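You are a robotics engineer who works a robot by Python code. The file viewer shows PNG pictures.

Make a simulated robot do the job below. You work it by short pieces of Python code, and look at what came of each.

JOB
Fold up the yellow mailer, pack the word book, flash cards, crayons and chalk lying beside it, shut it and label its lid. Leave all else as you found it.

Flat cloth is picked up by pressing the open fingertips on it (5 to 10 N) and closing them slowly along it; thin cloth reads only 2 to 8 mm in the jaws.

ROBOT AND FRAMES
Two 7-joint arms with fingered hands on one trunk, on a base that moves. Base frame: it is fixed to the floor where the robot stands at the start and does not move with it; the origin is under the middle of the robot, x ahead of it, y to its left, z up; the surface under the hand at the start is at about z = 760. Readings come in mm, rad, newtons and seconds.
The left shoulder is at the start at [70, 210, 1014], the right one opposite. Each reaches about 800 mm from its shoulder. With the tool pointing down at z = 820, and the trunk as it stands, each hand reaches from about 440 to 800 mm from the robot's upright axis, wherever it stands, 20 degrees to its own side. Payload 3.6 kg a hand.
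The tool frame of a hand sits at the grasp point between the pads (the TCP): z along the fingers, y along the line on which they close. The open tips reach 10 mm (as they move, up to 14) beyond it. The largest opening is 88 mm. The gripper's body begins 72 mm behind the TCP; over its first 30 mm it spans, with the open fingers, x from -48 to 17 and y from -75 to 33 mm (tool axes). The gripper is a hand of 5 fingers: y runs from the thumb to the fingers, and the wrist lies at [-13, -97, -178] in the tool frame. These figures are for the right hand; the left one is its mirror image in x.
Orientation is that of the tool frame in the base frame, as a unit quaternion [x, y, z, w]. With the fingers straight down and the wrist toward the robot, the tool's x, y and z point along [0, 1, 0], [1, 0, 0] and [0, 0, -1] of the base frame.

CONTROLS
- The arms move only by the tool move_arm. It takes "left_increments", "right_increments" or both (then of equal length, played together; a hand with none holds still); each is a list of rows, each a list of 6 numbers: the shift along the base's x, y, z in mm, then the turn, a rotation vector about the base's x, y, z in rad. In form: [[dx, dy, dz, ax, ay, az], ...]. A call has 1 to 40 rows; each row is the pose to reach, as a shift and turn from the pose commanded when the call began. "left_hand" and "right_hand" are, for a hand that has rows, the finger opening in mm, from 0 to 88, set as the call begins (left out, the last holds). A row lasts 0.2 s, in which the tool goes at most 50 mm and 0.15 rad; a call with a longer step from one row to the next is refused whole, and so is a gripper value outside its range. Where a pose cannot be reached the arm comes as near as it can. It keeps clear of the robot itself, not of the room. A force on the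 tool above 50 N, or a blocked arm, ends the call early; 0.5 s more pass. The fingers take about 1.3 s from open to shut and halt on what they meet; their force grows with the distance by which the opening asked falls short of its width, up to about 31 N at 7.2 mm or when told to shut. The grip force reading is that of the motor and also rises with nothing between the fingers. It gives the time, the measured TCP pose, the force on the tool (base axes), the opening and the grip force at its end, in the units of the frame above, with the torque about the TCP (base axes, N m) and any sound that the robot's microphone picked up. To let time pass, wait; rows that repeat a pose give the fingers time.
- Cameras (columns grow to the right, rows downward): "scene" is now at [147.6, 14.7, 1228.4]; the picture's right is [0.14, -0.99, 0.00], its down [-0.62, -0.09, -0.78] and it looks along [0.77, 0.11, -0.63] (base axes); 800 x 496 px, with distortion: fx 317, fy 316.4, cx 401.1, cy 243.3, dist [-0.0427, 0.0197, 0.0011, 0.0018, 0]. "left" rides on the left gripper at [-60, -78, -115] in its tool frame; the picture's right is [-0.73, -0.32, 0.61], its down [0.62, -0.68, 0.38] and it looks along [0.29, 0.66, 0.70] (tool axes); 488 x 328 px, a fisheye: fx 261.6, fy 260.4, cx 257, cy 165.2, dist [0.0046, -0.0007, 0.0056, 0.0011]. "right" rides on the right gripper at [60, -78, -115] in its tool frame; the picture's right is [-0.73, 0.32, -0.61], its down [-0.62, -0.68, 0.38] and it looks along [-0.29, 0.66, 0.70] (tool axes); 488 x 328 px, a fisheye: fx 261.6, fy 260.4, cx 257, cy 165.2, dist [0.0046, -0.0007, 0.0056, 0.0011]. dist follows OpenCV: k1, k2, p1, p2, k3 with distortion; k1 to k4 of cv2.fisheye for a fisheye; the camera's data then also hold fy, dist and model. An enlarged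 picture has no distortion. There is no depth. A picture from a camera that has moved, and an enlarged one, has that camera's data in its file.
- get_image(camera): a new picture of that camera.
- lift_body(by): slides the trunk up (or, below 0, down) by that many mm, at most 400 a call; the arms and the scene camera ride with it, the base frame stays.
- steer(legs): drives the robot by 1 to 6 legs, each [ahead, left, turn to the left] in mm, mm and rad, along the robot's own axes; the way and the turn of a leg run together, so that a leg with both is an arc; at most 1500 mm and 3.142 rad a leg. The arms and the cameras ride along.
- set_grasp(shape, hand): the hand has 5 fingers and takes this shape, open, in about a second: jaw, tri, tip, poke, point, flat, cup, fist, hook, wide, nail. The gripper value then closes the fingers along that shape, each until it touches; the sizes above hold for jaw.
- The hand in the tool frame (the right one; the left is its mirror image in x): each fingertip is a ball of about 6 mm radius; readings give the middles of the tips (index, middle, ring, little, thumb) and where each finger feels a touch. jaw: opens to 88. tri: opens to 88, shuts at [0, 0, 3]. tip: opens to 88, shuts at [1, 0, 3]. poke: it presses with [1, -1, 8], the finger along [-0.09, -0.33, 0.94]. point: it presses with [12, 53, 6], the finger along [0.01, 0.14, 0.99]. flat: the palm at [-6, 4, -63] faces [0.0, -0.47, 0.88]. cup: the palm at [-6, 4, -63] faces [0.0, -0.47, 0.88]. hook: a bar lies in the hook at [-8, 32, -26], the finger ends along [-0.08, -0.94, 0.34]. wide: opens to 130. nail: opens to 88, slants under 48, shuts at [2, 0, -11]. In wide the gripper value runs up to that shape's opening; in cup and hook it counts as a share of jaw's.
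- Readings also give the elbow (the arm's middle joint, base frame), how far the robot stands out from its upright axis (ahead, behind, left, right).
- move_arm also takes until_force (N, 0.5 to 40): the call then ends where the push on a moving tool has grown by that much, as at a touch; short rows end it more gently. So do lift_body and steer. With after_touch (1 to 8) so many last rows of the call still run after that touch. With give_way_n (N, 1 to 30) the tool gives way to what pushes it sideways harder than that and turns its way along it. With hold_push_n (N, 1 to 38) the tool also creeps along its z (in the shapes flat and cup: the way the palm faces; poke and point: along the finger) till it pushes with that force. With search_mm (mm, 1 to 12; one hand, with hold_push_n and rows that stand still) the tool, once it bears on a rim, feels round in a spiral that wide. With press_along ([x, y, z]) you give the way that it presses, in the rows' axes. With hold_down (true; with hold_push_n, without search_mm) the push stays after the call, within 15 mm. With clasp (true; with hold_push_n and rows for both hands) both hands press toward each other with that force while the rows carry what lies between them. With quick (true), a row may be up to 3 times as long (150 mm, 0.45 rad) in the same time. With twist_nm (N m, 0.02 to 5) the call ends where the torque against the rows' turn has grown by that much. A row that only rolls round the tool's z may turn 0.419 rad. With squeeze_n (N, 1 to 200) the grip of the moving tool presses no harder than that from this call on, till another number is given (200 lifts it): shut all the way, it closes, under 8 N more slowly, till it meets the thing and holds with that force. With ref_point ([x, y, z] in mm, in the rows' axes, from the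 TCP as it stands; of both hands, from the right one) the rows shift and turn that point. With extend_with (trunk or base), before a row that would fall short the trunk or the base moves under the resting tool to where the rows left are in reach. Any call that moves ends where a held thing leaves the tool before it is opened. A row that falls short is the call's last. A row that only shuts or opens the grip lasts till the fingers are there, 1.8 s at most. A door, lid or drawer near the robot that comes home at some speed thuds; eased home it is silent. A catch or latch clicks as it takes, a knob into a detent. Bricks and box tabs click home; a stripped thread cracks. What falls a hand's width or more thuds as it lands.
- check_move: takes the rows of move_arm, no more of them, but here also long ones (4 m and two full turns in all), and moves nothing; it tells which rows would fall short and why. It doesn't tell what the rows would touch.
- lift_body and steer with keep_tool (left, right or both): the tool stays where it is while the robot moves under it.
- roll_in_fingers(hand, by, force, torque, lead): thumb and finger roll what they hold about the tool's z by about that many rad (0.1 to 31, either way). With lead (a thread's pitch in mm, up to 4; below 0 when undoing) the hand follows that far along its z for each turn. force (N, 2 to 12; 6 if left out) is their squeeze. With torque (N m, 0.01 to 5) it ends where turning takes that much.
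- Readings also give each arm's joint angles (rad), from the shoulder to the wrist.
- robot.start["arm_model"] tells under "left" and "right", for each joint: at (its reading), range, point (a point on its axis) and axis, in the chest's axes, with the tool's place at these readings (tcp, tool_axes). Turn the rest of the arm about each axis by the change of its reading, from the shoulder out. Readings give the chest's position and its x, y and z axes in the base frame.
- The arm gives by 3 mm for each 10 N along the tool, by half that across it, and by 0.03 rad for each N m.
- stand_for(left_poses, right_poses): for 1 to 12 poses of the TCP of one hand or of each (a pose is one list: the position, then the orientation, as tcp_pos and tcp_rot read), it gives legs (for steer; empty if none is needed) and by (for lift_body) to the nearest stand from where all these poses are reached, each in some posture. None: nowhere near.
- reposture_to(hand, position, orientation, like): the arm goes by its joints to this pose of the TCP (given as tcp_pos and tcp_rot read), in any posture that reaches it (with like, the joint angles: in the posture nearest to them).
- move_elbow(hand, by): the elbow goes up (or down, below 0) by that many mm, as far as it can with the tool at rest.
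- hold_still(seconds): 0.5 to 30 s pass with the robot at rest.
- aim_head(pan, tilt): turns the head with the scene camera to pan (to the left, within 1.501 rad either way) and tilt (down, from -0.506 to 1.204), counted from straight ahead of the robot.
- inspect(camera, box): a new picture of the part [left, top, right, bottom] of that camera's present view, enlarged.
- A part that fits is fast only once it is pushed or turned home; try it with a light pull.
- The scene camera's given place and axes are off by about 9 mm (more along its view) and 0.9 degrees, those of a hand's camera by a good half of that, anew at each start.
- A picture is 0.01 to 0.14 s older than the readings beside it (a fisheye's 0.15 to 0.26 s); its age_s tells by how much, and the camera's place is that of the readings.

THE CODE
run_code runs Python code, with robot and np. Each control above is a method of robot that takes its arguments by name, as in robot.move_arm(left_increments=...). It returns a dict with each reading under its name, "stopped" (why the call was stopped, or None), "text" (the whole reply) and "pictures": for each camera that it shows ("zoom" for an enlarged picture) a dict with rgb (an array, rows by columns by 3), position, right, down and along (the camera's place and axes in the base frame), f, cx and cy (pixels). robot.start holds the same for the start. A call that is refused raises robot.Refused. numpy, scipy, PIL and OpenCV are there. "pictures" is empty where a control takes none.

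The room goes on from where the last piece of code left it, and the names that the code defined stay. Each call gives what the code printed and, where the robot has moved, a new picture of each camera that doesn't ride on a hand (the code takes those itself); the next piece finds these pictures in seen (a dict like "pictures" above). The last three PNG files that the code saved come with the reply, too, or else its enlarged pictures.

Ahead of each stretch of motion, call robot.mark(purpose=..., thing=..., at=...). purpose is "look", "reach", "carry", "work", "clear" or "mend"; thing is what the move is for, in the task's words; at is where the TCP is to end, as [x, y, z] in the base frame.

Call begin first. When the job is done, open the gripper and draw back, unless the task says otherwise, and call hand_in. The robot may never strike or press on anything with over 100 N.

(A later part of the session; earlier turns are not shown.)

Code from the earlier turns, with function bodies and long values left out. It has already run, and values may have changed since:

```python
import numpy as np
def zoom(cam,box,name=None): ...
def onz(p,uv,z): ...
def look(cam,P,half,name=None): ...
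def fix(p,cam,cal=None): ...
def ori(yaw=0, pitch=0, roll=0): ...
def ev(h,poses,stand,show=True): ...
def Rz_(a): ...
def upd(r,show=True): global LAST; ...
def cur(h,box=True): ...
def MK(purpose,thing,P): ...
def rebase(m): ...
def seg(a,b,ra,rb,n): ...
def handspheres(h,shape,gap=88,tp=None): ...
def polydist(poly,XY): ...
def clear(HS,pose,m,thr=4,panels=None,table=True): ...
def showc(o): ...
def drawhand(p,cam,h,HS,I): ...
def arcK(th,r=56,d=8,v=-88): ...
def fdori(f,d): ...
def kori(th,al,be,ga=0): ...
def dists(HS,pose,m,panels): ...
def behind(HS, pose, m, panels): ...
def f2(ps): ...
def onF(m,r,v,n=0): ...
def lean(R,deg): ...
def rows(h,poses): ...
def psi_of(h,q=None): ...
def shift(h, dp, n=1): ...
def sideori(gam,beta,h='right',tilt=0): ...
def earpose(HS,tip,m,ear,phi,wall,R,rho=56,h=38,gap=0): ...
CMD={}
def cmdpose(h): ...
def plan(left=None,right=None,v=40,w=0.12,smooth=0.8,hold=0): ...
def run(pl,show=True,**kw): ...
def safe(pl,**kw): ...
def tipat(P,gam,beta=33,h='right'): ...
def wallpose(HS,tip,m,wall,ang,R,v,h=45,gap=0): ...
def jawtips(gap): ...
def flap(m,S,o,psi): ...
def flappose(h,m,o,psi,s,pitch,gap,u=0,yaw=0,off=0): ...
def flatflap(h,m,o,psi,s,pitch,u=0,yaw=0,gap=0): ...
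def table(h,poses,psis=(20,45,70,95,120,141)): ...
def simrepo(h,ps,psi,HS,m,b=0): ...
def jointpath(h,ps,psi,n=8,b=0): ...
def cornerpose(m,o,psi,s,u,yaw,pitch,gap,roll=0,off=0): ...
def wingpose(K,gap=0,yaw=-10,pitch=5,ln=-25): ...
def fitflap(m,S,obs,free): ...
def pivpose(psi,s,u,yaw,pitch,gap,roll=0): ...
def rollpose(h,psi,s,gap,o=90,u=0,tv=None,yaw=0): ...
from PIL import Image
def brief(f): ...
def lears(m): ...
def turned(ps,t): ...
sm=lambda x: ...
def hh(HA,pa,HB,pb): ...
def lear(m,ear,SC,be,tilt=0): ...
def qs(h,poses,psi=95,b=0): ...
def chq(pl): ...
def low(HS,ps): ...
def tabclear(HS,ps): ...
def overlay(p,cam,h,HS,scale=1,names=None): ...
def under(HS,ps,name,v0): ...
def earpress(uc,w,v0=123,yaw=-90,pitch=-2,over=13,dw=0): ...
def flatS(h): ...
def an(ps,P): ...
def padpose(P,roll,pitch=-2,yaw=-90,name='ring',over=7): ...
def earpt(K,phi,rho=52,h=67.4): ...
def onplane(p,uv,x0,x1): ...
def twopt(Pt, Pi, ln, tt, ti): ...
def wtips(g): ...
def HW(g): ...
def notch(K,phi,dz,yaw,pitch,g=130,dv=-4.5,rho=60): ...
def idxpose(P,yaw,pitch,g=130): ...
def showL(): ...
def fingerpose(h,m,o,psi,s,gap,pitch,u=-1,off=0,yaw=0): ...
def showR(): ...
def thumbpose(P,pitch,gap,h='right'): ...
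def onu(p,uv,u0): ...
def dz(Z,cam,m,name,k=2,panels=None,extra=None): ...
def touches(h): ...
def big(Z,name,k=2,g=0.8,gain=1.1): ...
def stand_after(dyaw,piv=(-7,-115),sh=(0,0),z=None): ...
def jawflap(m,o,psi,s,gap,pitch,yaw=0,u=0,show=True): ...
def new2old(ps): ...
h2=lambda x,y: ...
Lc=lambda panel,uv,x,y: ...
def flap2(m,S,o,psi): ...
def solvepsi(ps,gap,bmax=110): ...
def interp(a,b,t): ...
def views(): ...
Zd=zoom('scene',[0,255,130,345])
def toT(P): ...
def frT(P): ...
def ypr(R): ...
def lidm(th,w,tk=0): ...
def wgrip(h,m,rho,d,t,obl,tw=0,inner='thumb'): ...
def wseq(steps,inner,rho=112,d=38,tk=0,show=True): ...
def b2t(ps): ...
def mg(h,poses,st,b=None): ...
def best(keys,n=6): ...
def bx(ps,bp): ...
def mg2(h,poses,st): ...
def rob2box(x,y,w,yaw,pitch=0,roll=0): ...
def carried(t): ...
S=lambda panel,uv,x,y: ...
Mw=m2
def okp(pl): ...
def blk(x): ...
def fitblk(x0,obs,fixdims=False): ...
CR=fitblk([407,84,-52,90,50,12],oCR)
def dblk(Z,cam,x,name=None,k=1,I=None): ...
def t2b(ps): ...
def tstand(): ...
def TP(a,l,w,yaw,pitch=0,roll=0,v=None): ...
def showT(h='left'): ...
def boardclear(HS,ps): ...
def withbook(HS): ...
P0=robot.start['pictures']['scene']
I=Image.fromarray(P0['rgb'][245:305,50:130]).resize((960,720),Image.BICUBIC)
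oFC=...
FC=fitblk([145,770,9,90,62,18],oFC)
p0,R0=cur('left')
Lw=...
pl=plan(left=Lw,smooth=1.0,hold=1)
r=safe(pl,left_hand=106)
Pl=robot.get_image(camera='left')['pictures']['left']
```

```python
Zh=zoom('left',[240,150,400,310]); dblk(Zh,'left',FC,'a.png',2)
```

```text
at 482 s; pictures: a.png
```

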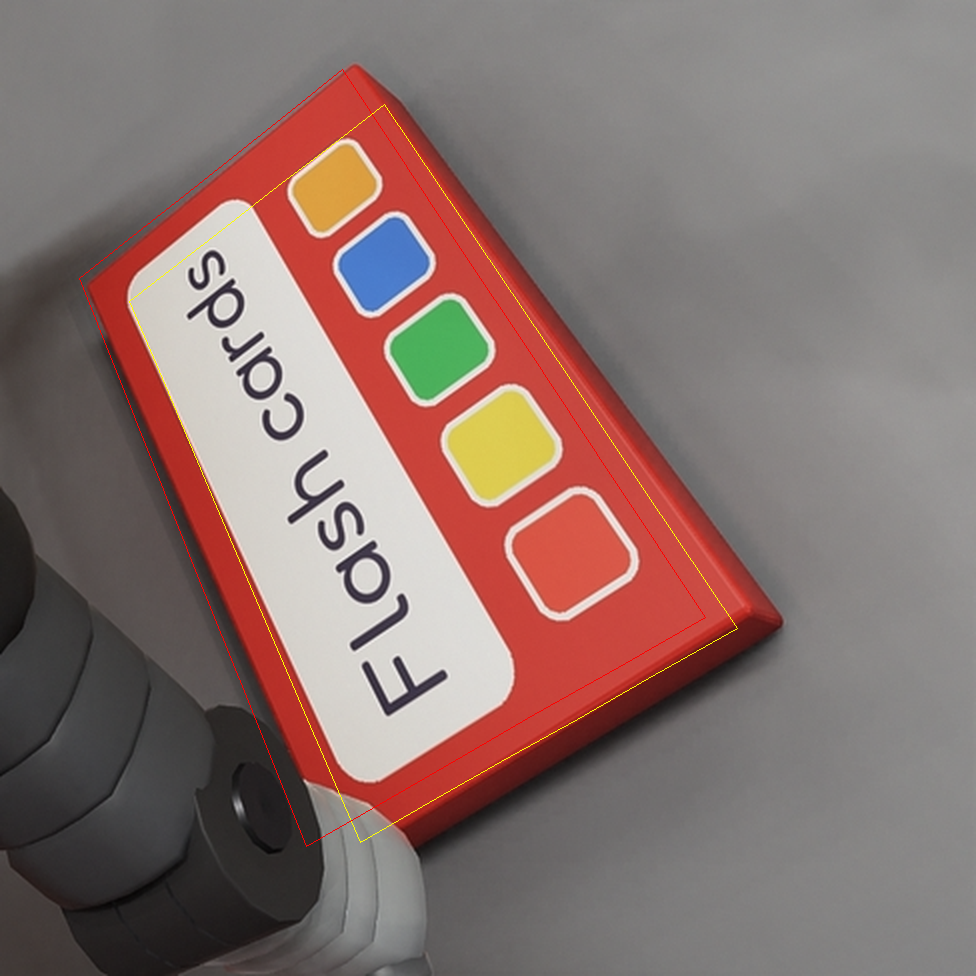

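```python
o2=[('left',Zh,(1,-1,1),h2(356,63)),('left',Zh,(1,1,1),h2(87,288)),('left',Zh,(-1,-1,1),h2(750,609)),('left',Zh,(-1,-1,0),h2(784,623)),('left',Zh,(1,-1,0),h2(399,102))]
FC=fitblk(FC,o2); CMD['left']=None
e=Rz_(np.radians(FC[2]))@np.array([0,-3,0.]); 
pl=plan(left=[TP(FC[0]+e[0],FC[1]+e[1],35,FC[2],v=20),TP(FC[0]+e[0],FC[1]+e[1],5.5,FC[2],v=14)],smooth=0.6,hold=1); r=safe(pl); showT()
Pl=look('left',frT((FC[0],FC[1],5)),120); dblk(Pl,'left',FC,'a.png',2)
```

```text
a,l,yaw,L,W,H [146.8 774.6  10.7  89.7  58.   15.5] res [-0.   0.2 -0.1 -0.1  0.1  0.1 -0.1 -0.1  0.1 -0. ]
t 483.4 stopped: None base [198.5, 71.3, -0.449] chest z 1224.6
  L box [-534.5  759.7    4.5] ypr [44.8  0.1 -0.3] F [ 0.3 -0.6  0.9] gap 107.6 grip 0.0 q [2.066, 2.553, -2.248, 1.059, 1.951, -0.538, -0.908]
  R box [-155.5 -235.   183.4] ypr [57.9  0.3  0. ] F [-0.9  0.8  0.2] gap 50.1 grip 0.0 q [1.286, 1.477, -1.628, 2.122, 1.712, -0.71, -0.569]
  > left joints allow a turn about the tool's z of: [0.524, -0.175]
   T [146.7 771.    4.5] [11.  0. -0.] tips [[205.1, 776.7, 7.1], [202.0, 792.4, 5.8], [201.1, 803.5, 10.0], [87.5, 759.1, 8.2]] elbow [-131.  590.  330.]
at 483 s; pictures: scene, a.png
```

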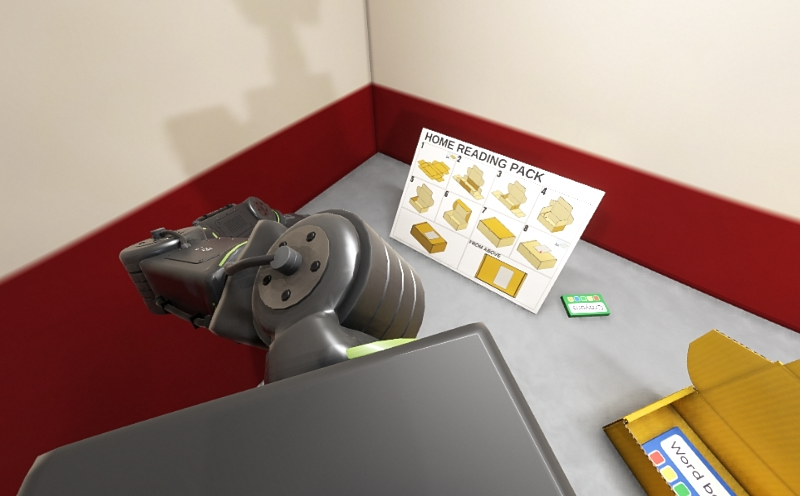

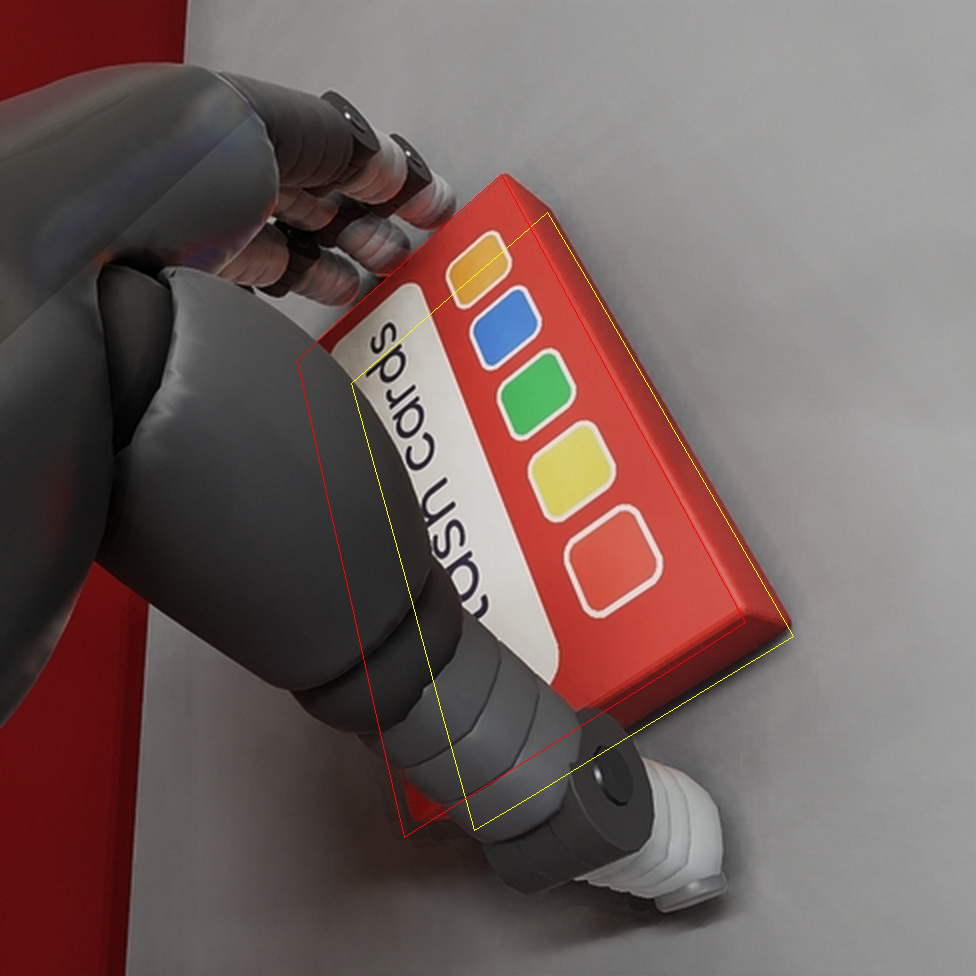

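```python
p0,R0=cur('left'); CMD['left']=None
r=run({'left':[(p0+[0,0,d],R0) for d in (0.8,1.5,1.5,1.5)]},left_hand=70,squeeze_n=13,show=False); showT(); print(r['left_finger_gap'],r['left_grip_force'],r['left_force'],r.get('left_touch'))
if 80<r['left_finger_gap']<93 and r['left_grip_force']>8:
    p0,R0=cur('left'); CMD['left']=None
    above=(np.array([-4,40,112.]),ori(0,0))
    Lw=[(p0+[0,0,30],R0,18),TP(170,760,130,9,v=40),TP(235,600,152,0,-6,v=48),TP(285,330,152,-16,-12,v=48),TP(235,80,142,-28,-6,v=48),(np.array([-22,95,125.]),ori(1,0),40),above+(25,),(np.array([0,40,85.]),ori(0,0),25),(np.array([0,40,26.]),ori(0,0),25)]
    pl=plan(left=Lw,smooth=0.9); print(len(pl['left']),min(boardclear(HW(90),a)[0] for a in pl['left']),[showc(clear(HW(90),a,Mw,8)) for a in pl['left'][-12:]])
    MK('carry','flash cards',[0,40,16])
    r=safe(pl); showL()
    Pl=robot.get_image(camera='left')['pictures']['left']; dz(Pl,'left',Mw,'a.png',2,['base','F','K','iR','iL','lid'])
```

```text
T [146.6 770.3   6.8] [11.  0. -0.] tips [[197.5, 774.7, 4.7], [192.8, 788.0, 4.0], [189.2, 801.2, 7.4], [95.8, 760.2, 4.7]] elbow [-133.  590.  331.]
87.7 12.7 [1.9, -1.4, 3.2] [[-6.1, 44.5, -6.1], [9.1, 45.9, 2.8], [23.2, 44.1, -0.1], None, [-1.3, -44.9, -6.6]]
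32 46 ['', '', '', '', '', '', '', '', '', '', '', '']
t 487.2 stopped: stopped in row 9 (left hand): the held thing left the tool; the commanded pose is now the measured one base [198.6, 71.2, -0.451] chest z 1225.6
  L box [-449.9  725.   139.1] ypr [39.1 -2.7  0.9] F [-0.6 -0.4  0.4] gap 73.1 grip 13.2 q [1.367, 2.416, -2.073, 1.658, 1.854, -0.333, -0.255]
  R box [-155.1 -234.   183.2] ypr [57.9  0.3  0. ] F [-0.1  1.   0.7] gap 50.1 grip 0.1 q [1.285, 1.475, -1.63, 2.121, 1.712, -0.707, -0.571]
  > left joints allow a turn about the tool's z of: [1.396, 0.0]
  > stopped in row 9 (left hand): the held thing left the tool; the commanded pose is now the measured one
   tips [[-415.5, 747.6, 133.3], [-423.1, 758.7, 134.6], [-479.5, 701.0, 137.1]] Fbox [-0.6 -0.4  0.4] tool [[-4.3, 41.2, 3.8], [0.0, -37.9, 3.8]]
at 487 s; pictures: scene, a.png
```

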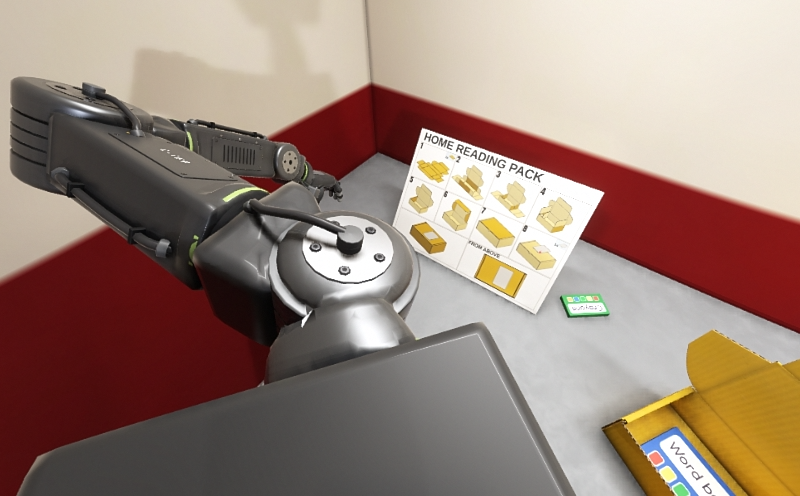

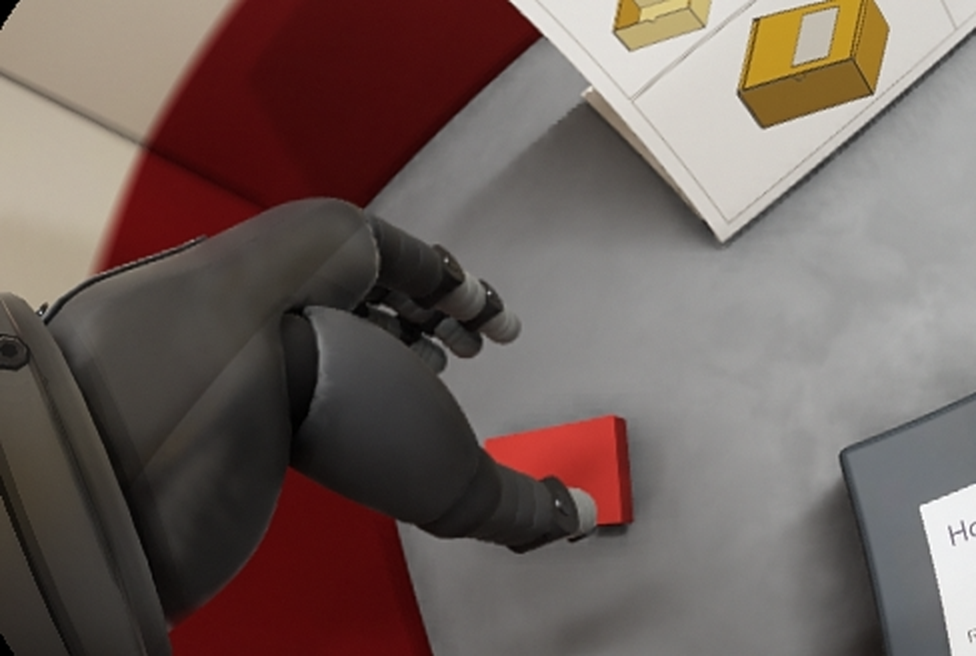

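```python
showT()
Zh=zoom('left',[225,185,335,295]); big(Zh,'a.png',2,1,1)
Zdp=zoom('left',[395,175,488,328]); big(Zdp,'b.png',2,1,1)
```

```text
T [197.2 694.9 139.1] [ 5. -3.  1.] tips [[238.4, 694.3, 133.3], [238.4, 707.8, 134.6], [236.1, 721.5, 137.5], [159.3, 691.6, 137.1]] elbow [-116.  620.  493.]
at 487 s; pictures: a.png, b.png
```

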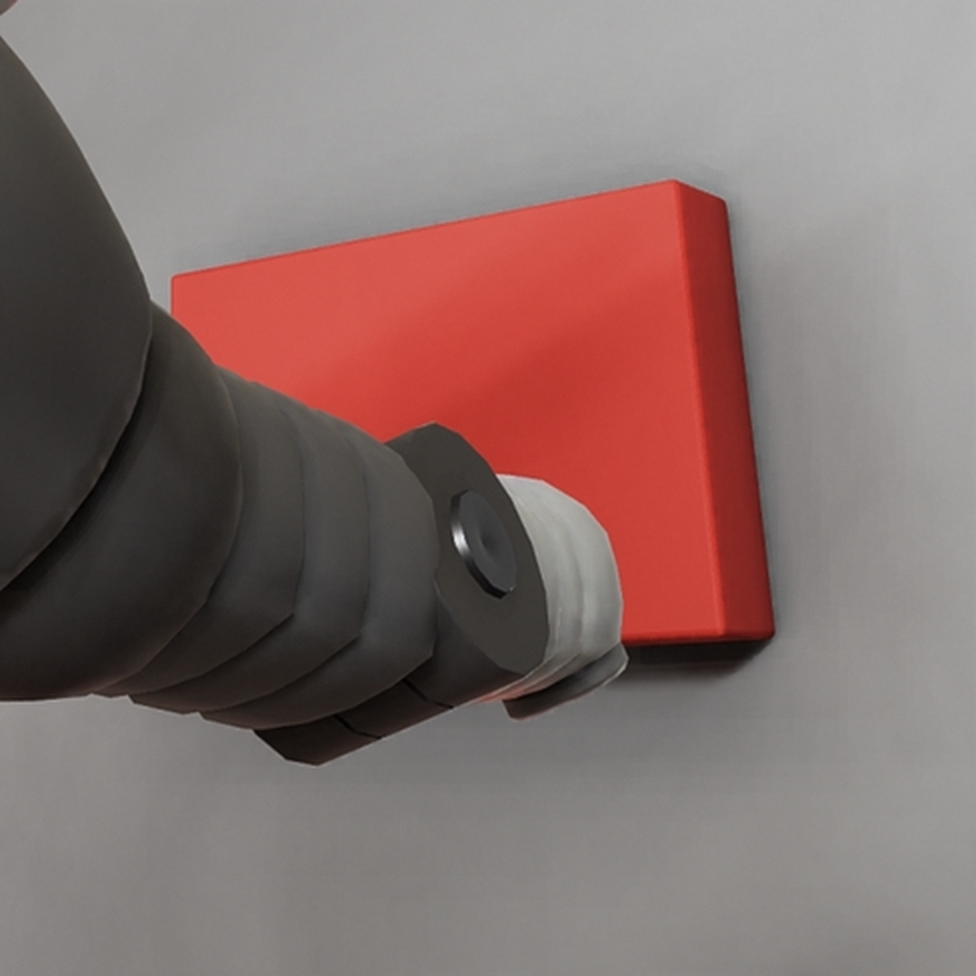

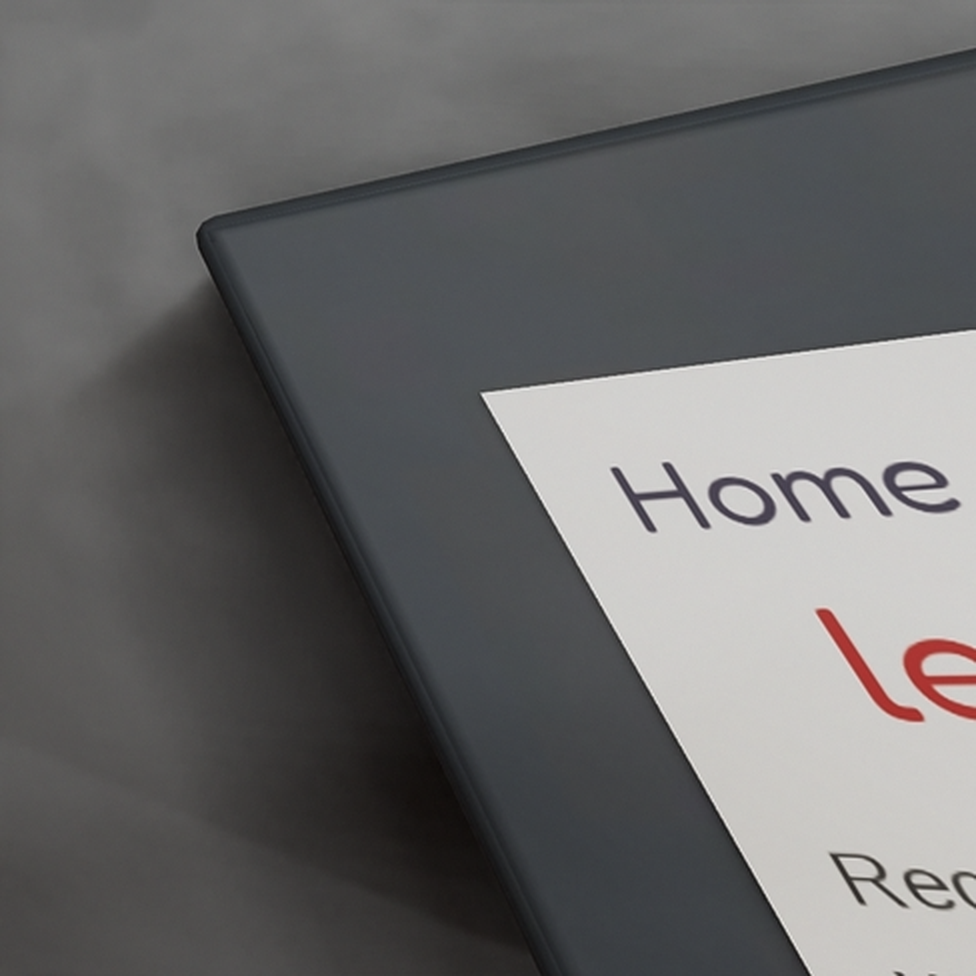

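```python
o2=[('left',Zh,(-1,1,1),h2(171,277)),('left',Zh,(1,1,1),h2(676,178)),('left',Zh,(1,-1,1),h2(722,636)),('left',Zh,(1,1,0),h2(727,200)),('left',Zh,(1,-1,0),h2(776,636))]
FC=fitblk([190,770,-110,90,58,15.5],o2)
g=(np.array([FC[0],FC[1],6.]),ori(FC[2]+90,0)); ev('left',[g,(g[0]+[0,0,100],g[1])],tstand())
print('disp back-left top',toT(onz(fix(Zdp,'left'),h2(200,225),835.5).ravel()),'label far-left',toT(onz(fix(Zdp,'left'),h2(481,393),835.5).ravel()))
```

```text
a,l,yaw,L,W,H [ 231.4  762.1 -110.1   87.5   56.6   15.2] res [ 0.   0.1  0.1 -0.2 -0.  -0.4  0.   0.1 -0.1  0.4]
    [231. 762.   6.] out of reach
    [231. 762. 106.] | - m0.35 psi 104 [38..126] | + m0.35 psi 104 [38..128]
disp back-left top [158.01 624.85  73.7 ] label far-left [128.6  611.44  73.7 ]
at 487 s; pictures: none, as the robot has not moved
```

```python
MK('mend','flash cards',TP(FC[0],FC[1],5,0)[0])
upd(robot.lift_body(by=-45),False); upd(robot.set_grasp(shape='jaw',hand='left'),False); CMD['left']=None; CMD['right']=None
pl=plan(left=[TP(FC[0]-4,FC[1]-8,75,FC[2]+92,v=30),TP(FC[0],FC[1]-3,45,FC[2]+90,v=20)],hold=1); r=safe(pl,left_hand=78); showT()
Zh=look('left',frT((FC[0],FC[1],5)),100); dblk(Zh,'left',FC,'a.png',2)
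```

```text
t 491.5 stopped: None base [198.5, 71.2, -0.449] chest z 1183.0
  L box [-457.8  797.7   46.3] ypr [14.3  0.3 -0.2] F [-0.8  0.2  0.3] gap 79.9 grip 0.0 q [2.086, 2.269, -2.126, 0.82, 2.098, -1.004, -1.347]
  R box [-154.9 -234.9  138.3] ypr [57.9  0.3  0. ] F [ 0.3 -0.3  0. ] gap 50.1 grip 0.0 q [1.244, 1.473, -1.595, 2.119, 1.707, -0.705, -0.571]
  > left joints allow a turn about the tool's z of: [0.349, -0.524]
   T [231.5 759.5  46.3] [-20.   0.  -0.] tips [[272.1, 739.8, 41.4], [277.6, 752.7, 42.4], [283.0, 766.3, 45.7], [188.4, 775.5, 43.9]] elbow [-46. 608. 322.]
at 492 s; pictures: scene, a.png
```

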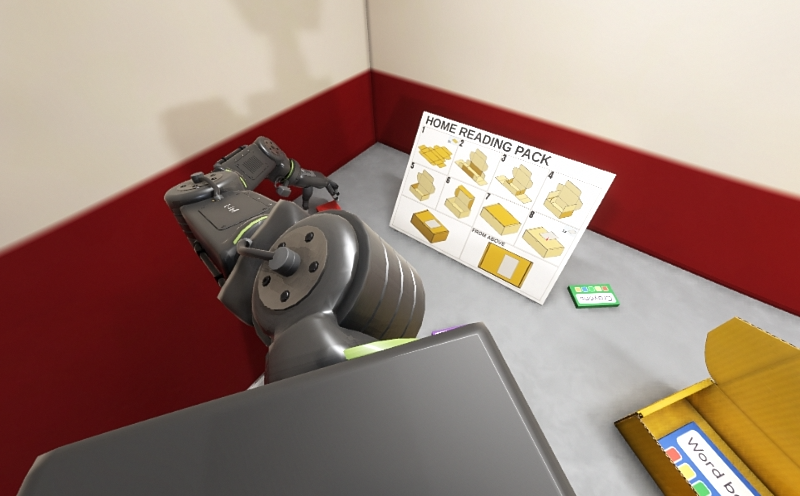

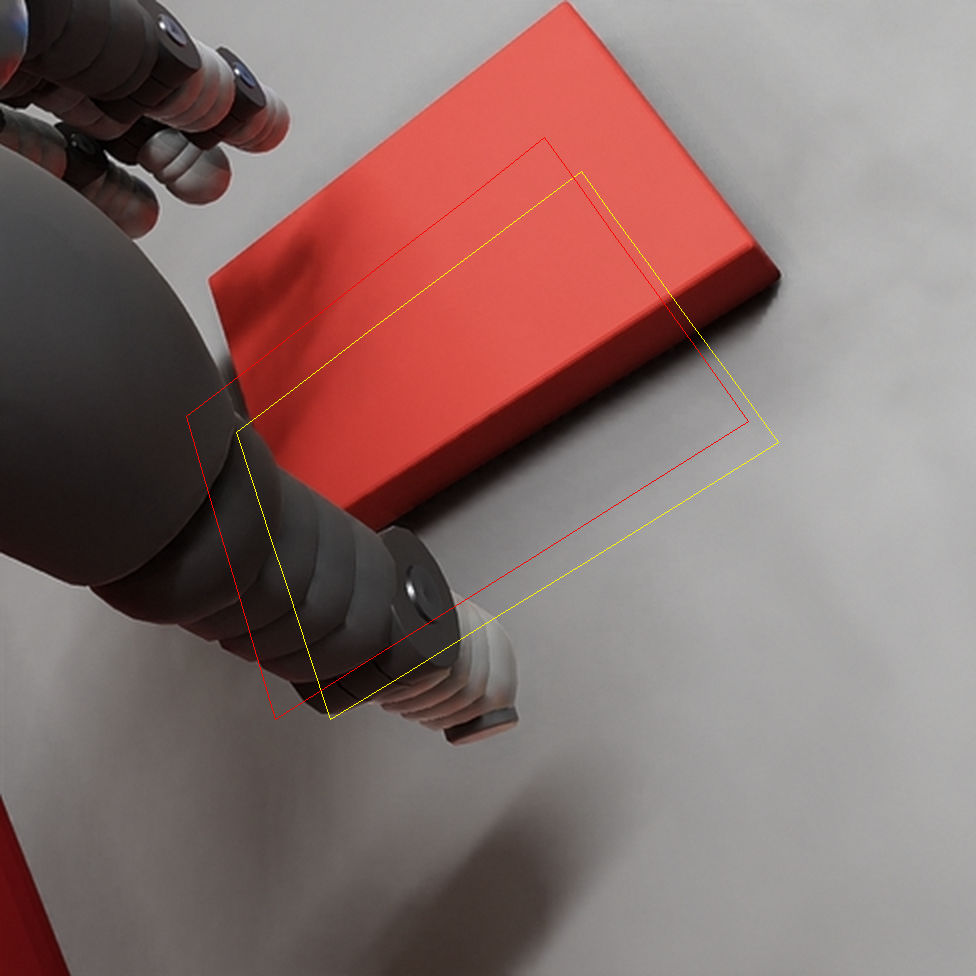

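```python
Zh=look('left',frT((FC[0]+25,FC[1]-15,5)),100); big(Zh,'a.png',2,1,1)
```

```text
at 492 s; pictures: a.png
```

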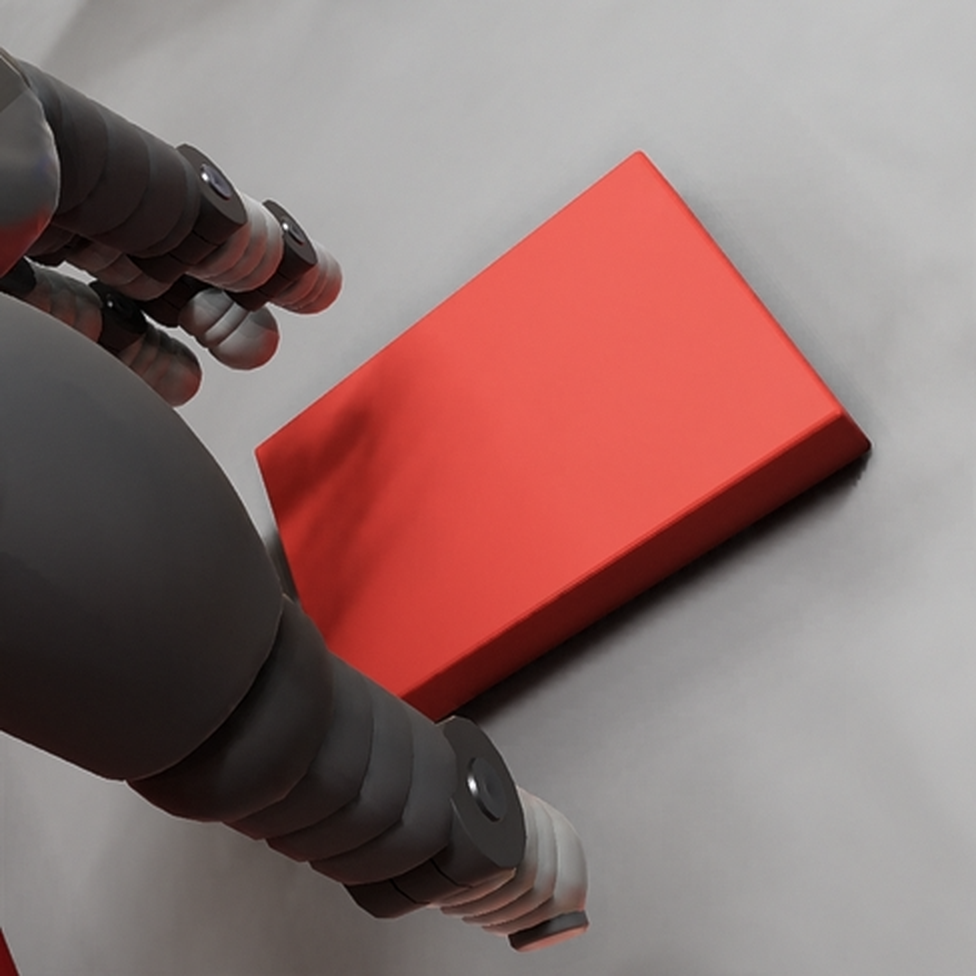

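```python
o2=[('left',Zh,(-1,1,1),h2(254,452)),('left',Zh,(1,1,1),h2(640,150)),('left',Zh,(1,-1,1),h2(842,410)),('left',Zh,(1,-1,0),h2(873,447))]
FC=fitblk([255,745,-110,90,58,15.5],o2)
e=Rz_(np.radians(FC[2]+90))@np.array([0,-4,0.]); CMD['left']=None
g=(np.array([FC[0]+e[0],FC[1]+e[1],7.5]),ori(FC[2]+90,0)); ev('left',[g],tstand())
pl=plan(left=[TP(g[0][0],g[0][1],34,FC[2]+90,v=16),t2b(g)+(12,)],smooth=0.6,hold=1); r=safe(pl); showT()
Pl=look('left',frT((FC[0],FC[1],5)),120); dblk(Pl,'left',FC,'a.png',2)
```

```text
a,l,yaw,L,W,H [ 246.2  740.5 -112.    89.5   56.8   15.8] res [-0.  -0.  -0.   0.  -0.   0.   0.1 -0.1]
    [245. 737.   8.] | - m0.35 psi 74 [20..117] | + m0.35 psi 74 [20..117]
t 493.2 stopped: None base [198.5, 71.3, -0.449] chest z 1183.1
  L box [-433.   785.9    8.6] ypr [12.  -0.   0.2] F [-0.4 -0.3  2.6] gap 79.7 grip 0.1 q [2.231, 2.258, -2.246, 0.777, 2.058, -0.967, -1.393]
  R box [-154.9 -235.4  138.2] ypr [57.9  0.3  0. ] F [-0.2 -0.3 -0.9] gap 50.1 grip 0.0 q [1.244, 1.473, -1.595, 2.119, 1.707, -0.705, -0.571]
  > left_touch: [-, [6.9, 45.7, 9.7], -, -, -]
  > left joints allow a turn about the tool's z of: [0.175, -0.524]
   T [245.4 735.9   8.6] [-22.  -0.   0.] tips [[285.2, 714.6, 3.5], [289.8, 727.6, 4.4], [297.2, 740.6, 8.0], [203.0, 753.7, 6.4]] elbow [-34. 595. 298.]
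at 493 s; pictures: scene, a.png
```

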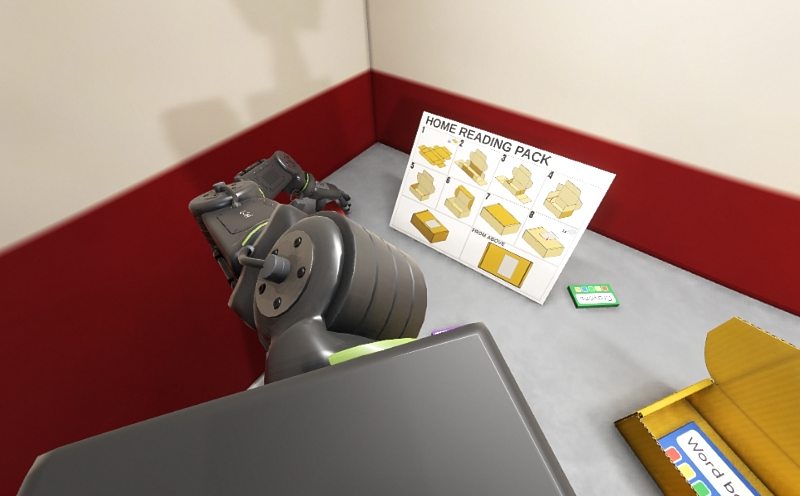

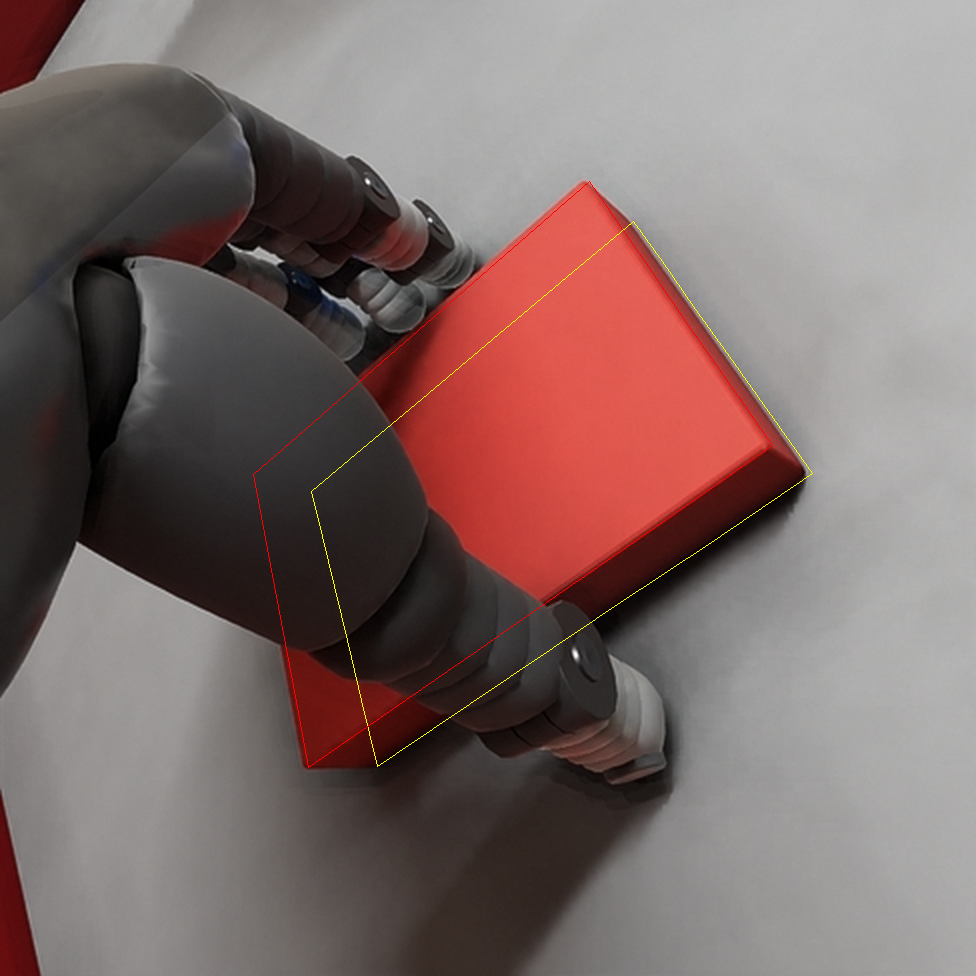

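```python
p0,R0=cur('left'); CMD['left']=None
r=run({'left':[(p0+[0,0,d],R0) for d in (1,1.5,1.5,1.5,1.5)]},left_hand=35,squeeze_n=15,show=False); showT(); print(r['left_finger_gap'],r['left_grip_force'],r['left_force'],r.get('left_touch'))
p0,R0=cur('left'); CMD['left']=None
r=run({'left':[(p0+[0,0,d],R0) for d in (3,10,20,30,30,30)]},show=False); showT(); print(r['stopped'],r['left_finger_gap'],r['left_grip_force'],r['left_mean force'],r.get('left_touch'))
Pl=robot.get_image(camera='left')['pictures']['left']; big(Pl,'a.png',2,1,1)
```

```text
T [244.9 735.9   8.3] [-22.  -0.   0.] tips [[273.1, 718.9, 5.5], [279.7, 731.7, 5.8], [283.5, 745.9, 8.1], [214.3, 746.9, 5.2]] elbow [-33. 593. 297.]
51.8 14.2 [0.4, 0.7, 1.4] [[-4.9, 30.3, 3.9], [9.6, 30.4, 4.0], [23.1, 27.8, 0.4], [34.8, 28.0, -5.6], [-1.4, -29.1, 3.0]]
   T [245.1 736.3  38.2] [-22.  -0.   0.] tips [[273.2, 719.2, 35.3], [279.8, 732.0, 35.7], [283.7, 746.2, 37.9], [214.5, 747.4, 35.1]] elbow [-48. 607. 321.]
None 50.3 15.0 [-0.18, -0.29, 0.17] [[-4.6, 29.7, 3.8], [9.5, 29.6, 2.8], [23.4, 28.0, 0.3], None, [-1.3, -29.7, 2.6]]
at 496 s; pictures: scene, a.png
```

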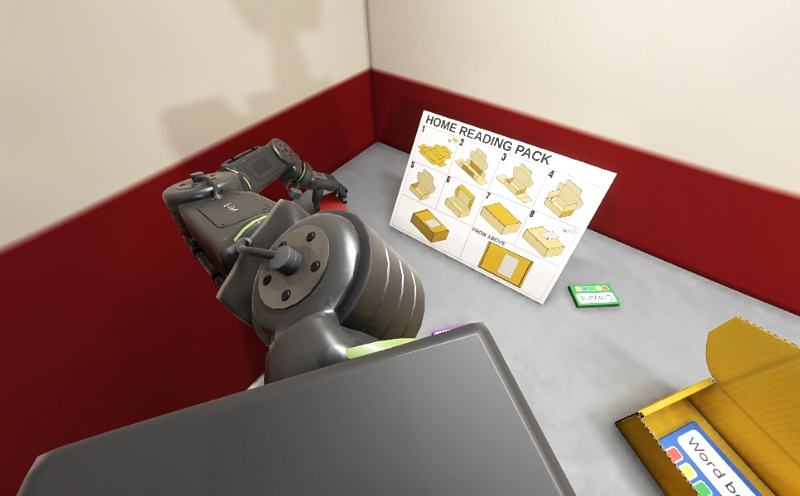

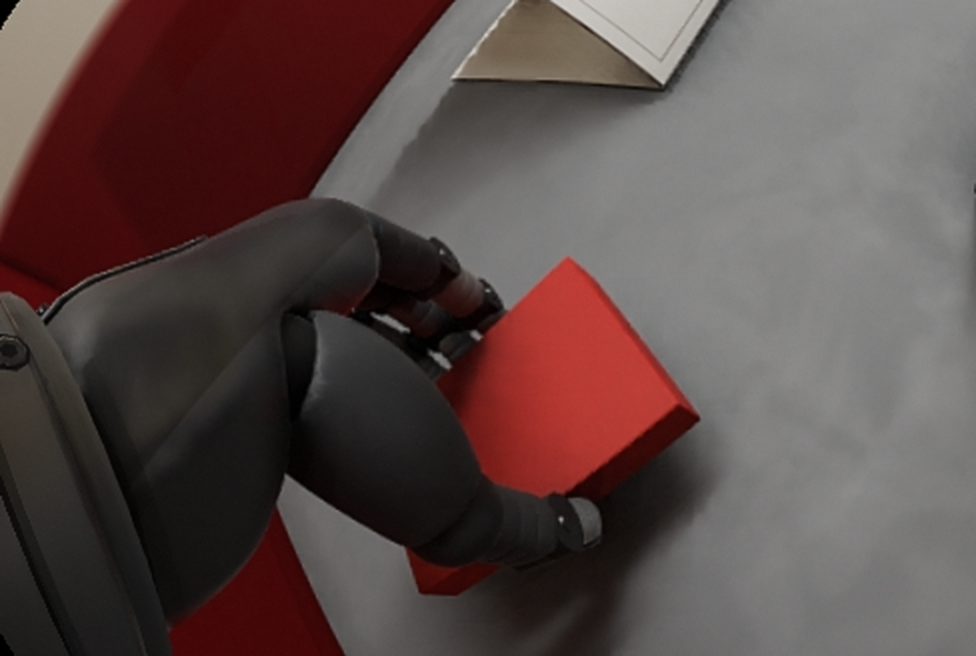

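```python
CMD['left']=None
def withblk(HS,L_,W_,x0=4,z=3):
    P=np.array([[x0+x,y,z,8.] for x in np.linspace(-L_/2+8,L_/2-8,6) for y in (-W_/2+8,0,W_/2-8)]); return np.r_[HS[0],P],np.r_[HS[1],['item']*len(P)]
HC=withblk(handspheres('left','jaw',56),90,57)
Lw=[TP(245,715,125,-24,v=38),TP(262,560,150,-38,-8,v=48),TP(278,330,150,-62,-10,v=48),TP(240,100,142,-95,-5,v=48),(np.array([-15,75,122.]),ori(-86,0),40),(np.array([-6,38,88.]),ori(-90,0),28),(np.array([-6,38,27.]),ori(-90,0),25)]
pl=plan(left=Lw,smooth=0.9,w=0.13); print(len(pl['left']),min(boardclear(HC,a)[0] for a in pl['left']),[showc(clear(HC,a,Mw,12)) for a in pl['left'][-14:]])
MK('carry','flash cards',[-6,38,18])
r=safe(pl); showL()
Pl=robot.get_image(camera='left')['pictures']['left']; dz(Pl,'left',Mw,'a.png',2,['base','F','K','iR','iL','lid'])
```

```text
28 57 ['', '', '', '', '', '', '', '', '', '', '', '', '', '']
t 502.4 stopped: None base [198.5, 71.2, -0.449] chest z 1180.4
  L box [-4.8 35.5 26.8] ypr [-90.2  -0.    0.1] F [-0.1 -0.5 -2.1] gap 49.3 grip 15.4 q [1.168, 0.37, -1.606, 1.171, 1.834, -0.81, -0.979]
  R box [-154.1 -236.1  137.1] ypr [57.9  0.2  0.1] F [-0.8  1.   0.7] gap 50.1 grip 0.1 q [1.248, 1.48, -1.592, 2.128, 1.705, -0.709, -0.567]
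  > left_touch: [[-4.7, 29.4, 3.9], [9.2, 29.0, 2.5], [22.5, 27.8, -0.3], -, [-0.7, -28.7, 2.6]]
  > left joints allow a turn about the tool's z of: [0.698, -0.349]
   tips [[-8.6, 2.5, 23.7], [4.3, 1.6, 24.4], [-5.7, 67.2, 24.8]] Fbox [-0.1 -0.5 -2.1] tool [[-3.7, 33.0, 3.1], [-1.0, -31.7, 2.0]]
at 502 s; pictures: scene, a.png
```

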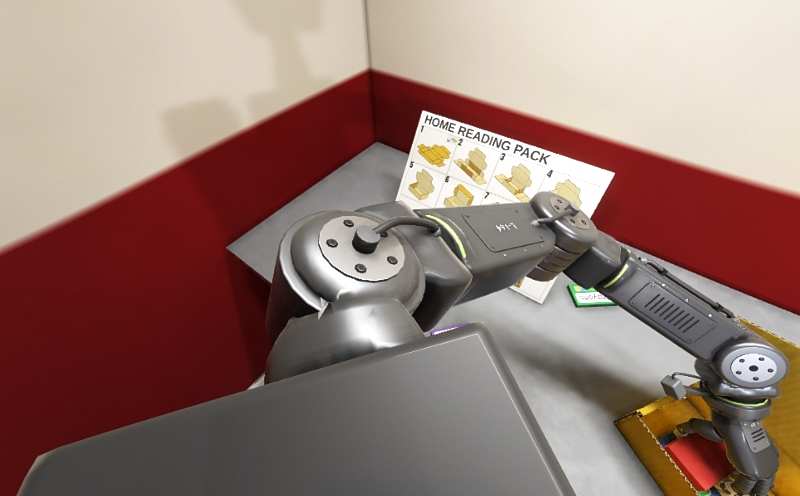

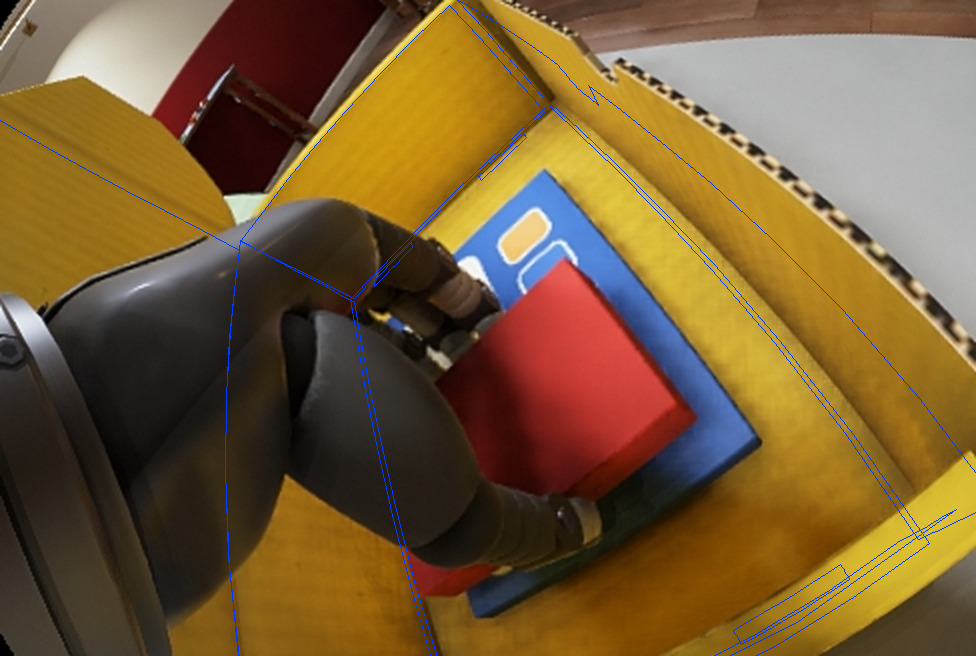

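```python
p0,R0=cur('left'); CMD['left']=None
r=run({'left':[(p0+[0,1,-d],R0) for d in (3,6,9,11,13)]},until_force=3.5,show=False); print(r['stopped'],cur('left')[0],r['left_force'])
p0,R0=cur('left'); CMD['left']=None
e=Rz_(np.radians(CR[2]+90))@np.array([0,-4,0.]); gCR=(CR[0]+e[0],CR[1]+e[1],CR[2]+90)
Lw=[(p0+[0,0,85],R0,35),(np.array([-15,120,140.]),ori(-55,0),45),TP(305,75,135,-25,v=45),TP(385,80,95,25,v=40),TP(gCR[0],gCR[1],42,gCR[2],v=25)]
pl=plan(left=Lw,smooth=0.9,w=0.145,hold=1); pl['left']=[(p0,R0)]*2+pl['left']; H70=handspheres('left','jaw',70)
print(len(pl['left']),[boardclear(H70,a)[0] for a in pl['left'][8:]],[showc(clear(H70,a,Mw,20)) for a in pl['left'][4:]]); rr=chq(pl)
```

```text
stopped in row 5 (left hand): the force on the tool changed by as much as was asked; the commanded pose now lies on the row's line, as far along as the tool got [-5.72 38.25 20.5 ] [-0.2, -0.9, 0.8]
29 [217, 213, 208, 196, 183, 170, 152, 127, 101, 79, 63, 53, 44, 37, 31, 27, 24, 21, 20, 20, 20] ['', '', '', '', '', '', '', '', '', '', '', '', '', '', '', '', '', '', '', '', '', '', '', '', '']
every row is in reach
at 504 s; pictures: scene
```

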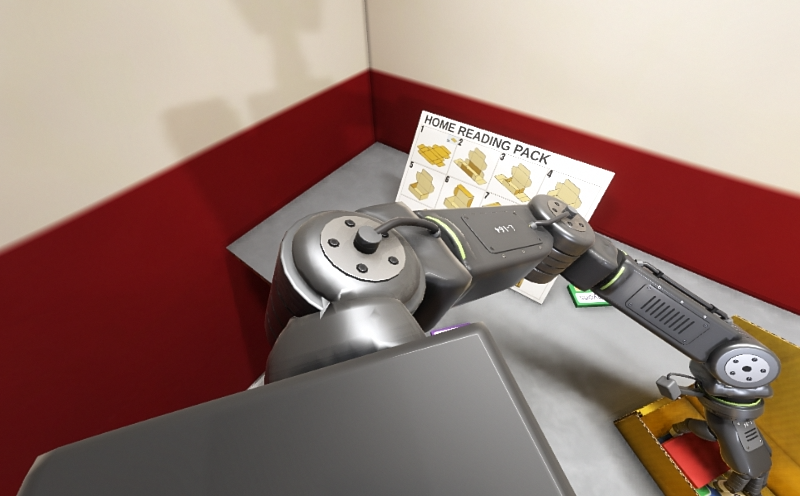

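```python
MK('reach','crayons',TP(gCR[0],gCR[1],7,0)[0])
r=safe(pl,left_hand=70); showT()
upd(robot.aim_head(pan=0.1,tilt=0.95),False)
Zh=look('left',frT((CR[0],CR[1],5)),100); dblk(Zh,'left',CR,'a.png',2)
```

```text
t 511.3 stopped: None base [198.5, 71.2, -0.449] chest z 1179.7
  L box [ 67.5 336.4  42.6] ypr [73.4  0.  -0.1] F [0.  0.4 0.3] gap 71.5 grip 0.0 q [1.471, 0.531, -2.101, 1.189, 1.103, -1.326, 2.213]
  R box [-154.2 -235.6  137.2] ypr [57.9  0.2  0.1] F [ 0.2  0.3 -0.4] gap 50.1 grip 0.1 q [1.253, 1.484, -1.588, 2.131, 1.709, -0.716, -0.565]
  > left joints allow a turn about the tool's z of: [1.571, -0.524]
   T [408.1  83.1  42.6] [39.  0. -0.] tips [[442.9, 105.0, 38.8], [434.7, 116.0, 39.1], [424.7, 126.7, 42.4], [376.1, 56.7, 39.8]] elbow [224. 263. 374.]
at 513 s; pictures: scene, a.png
```

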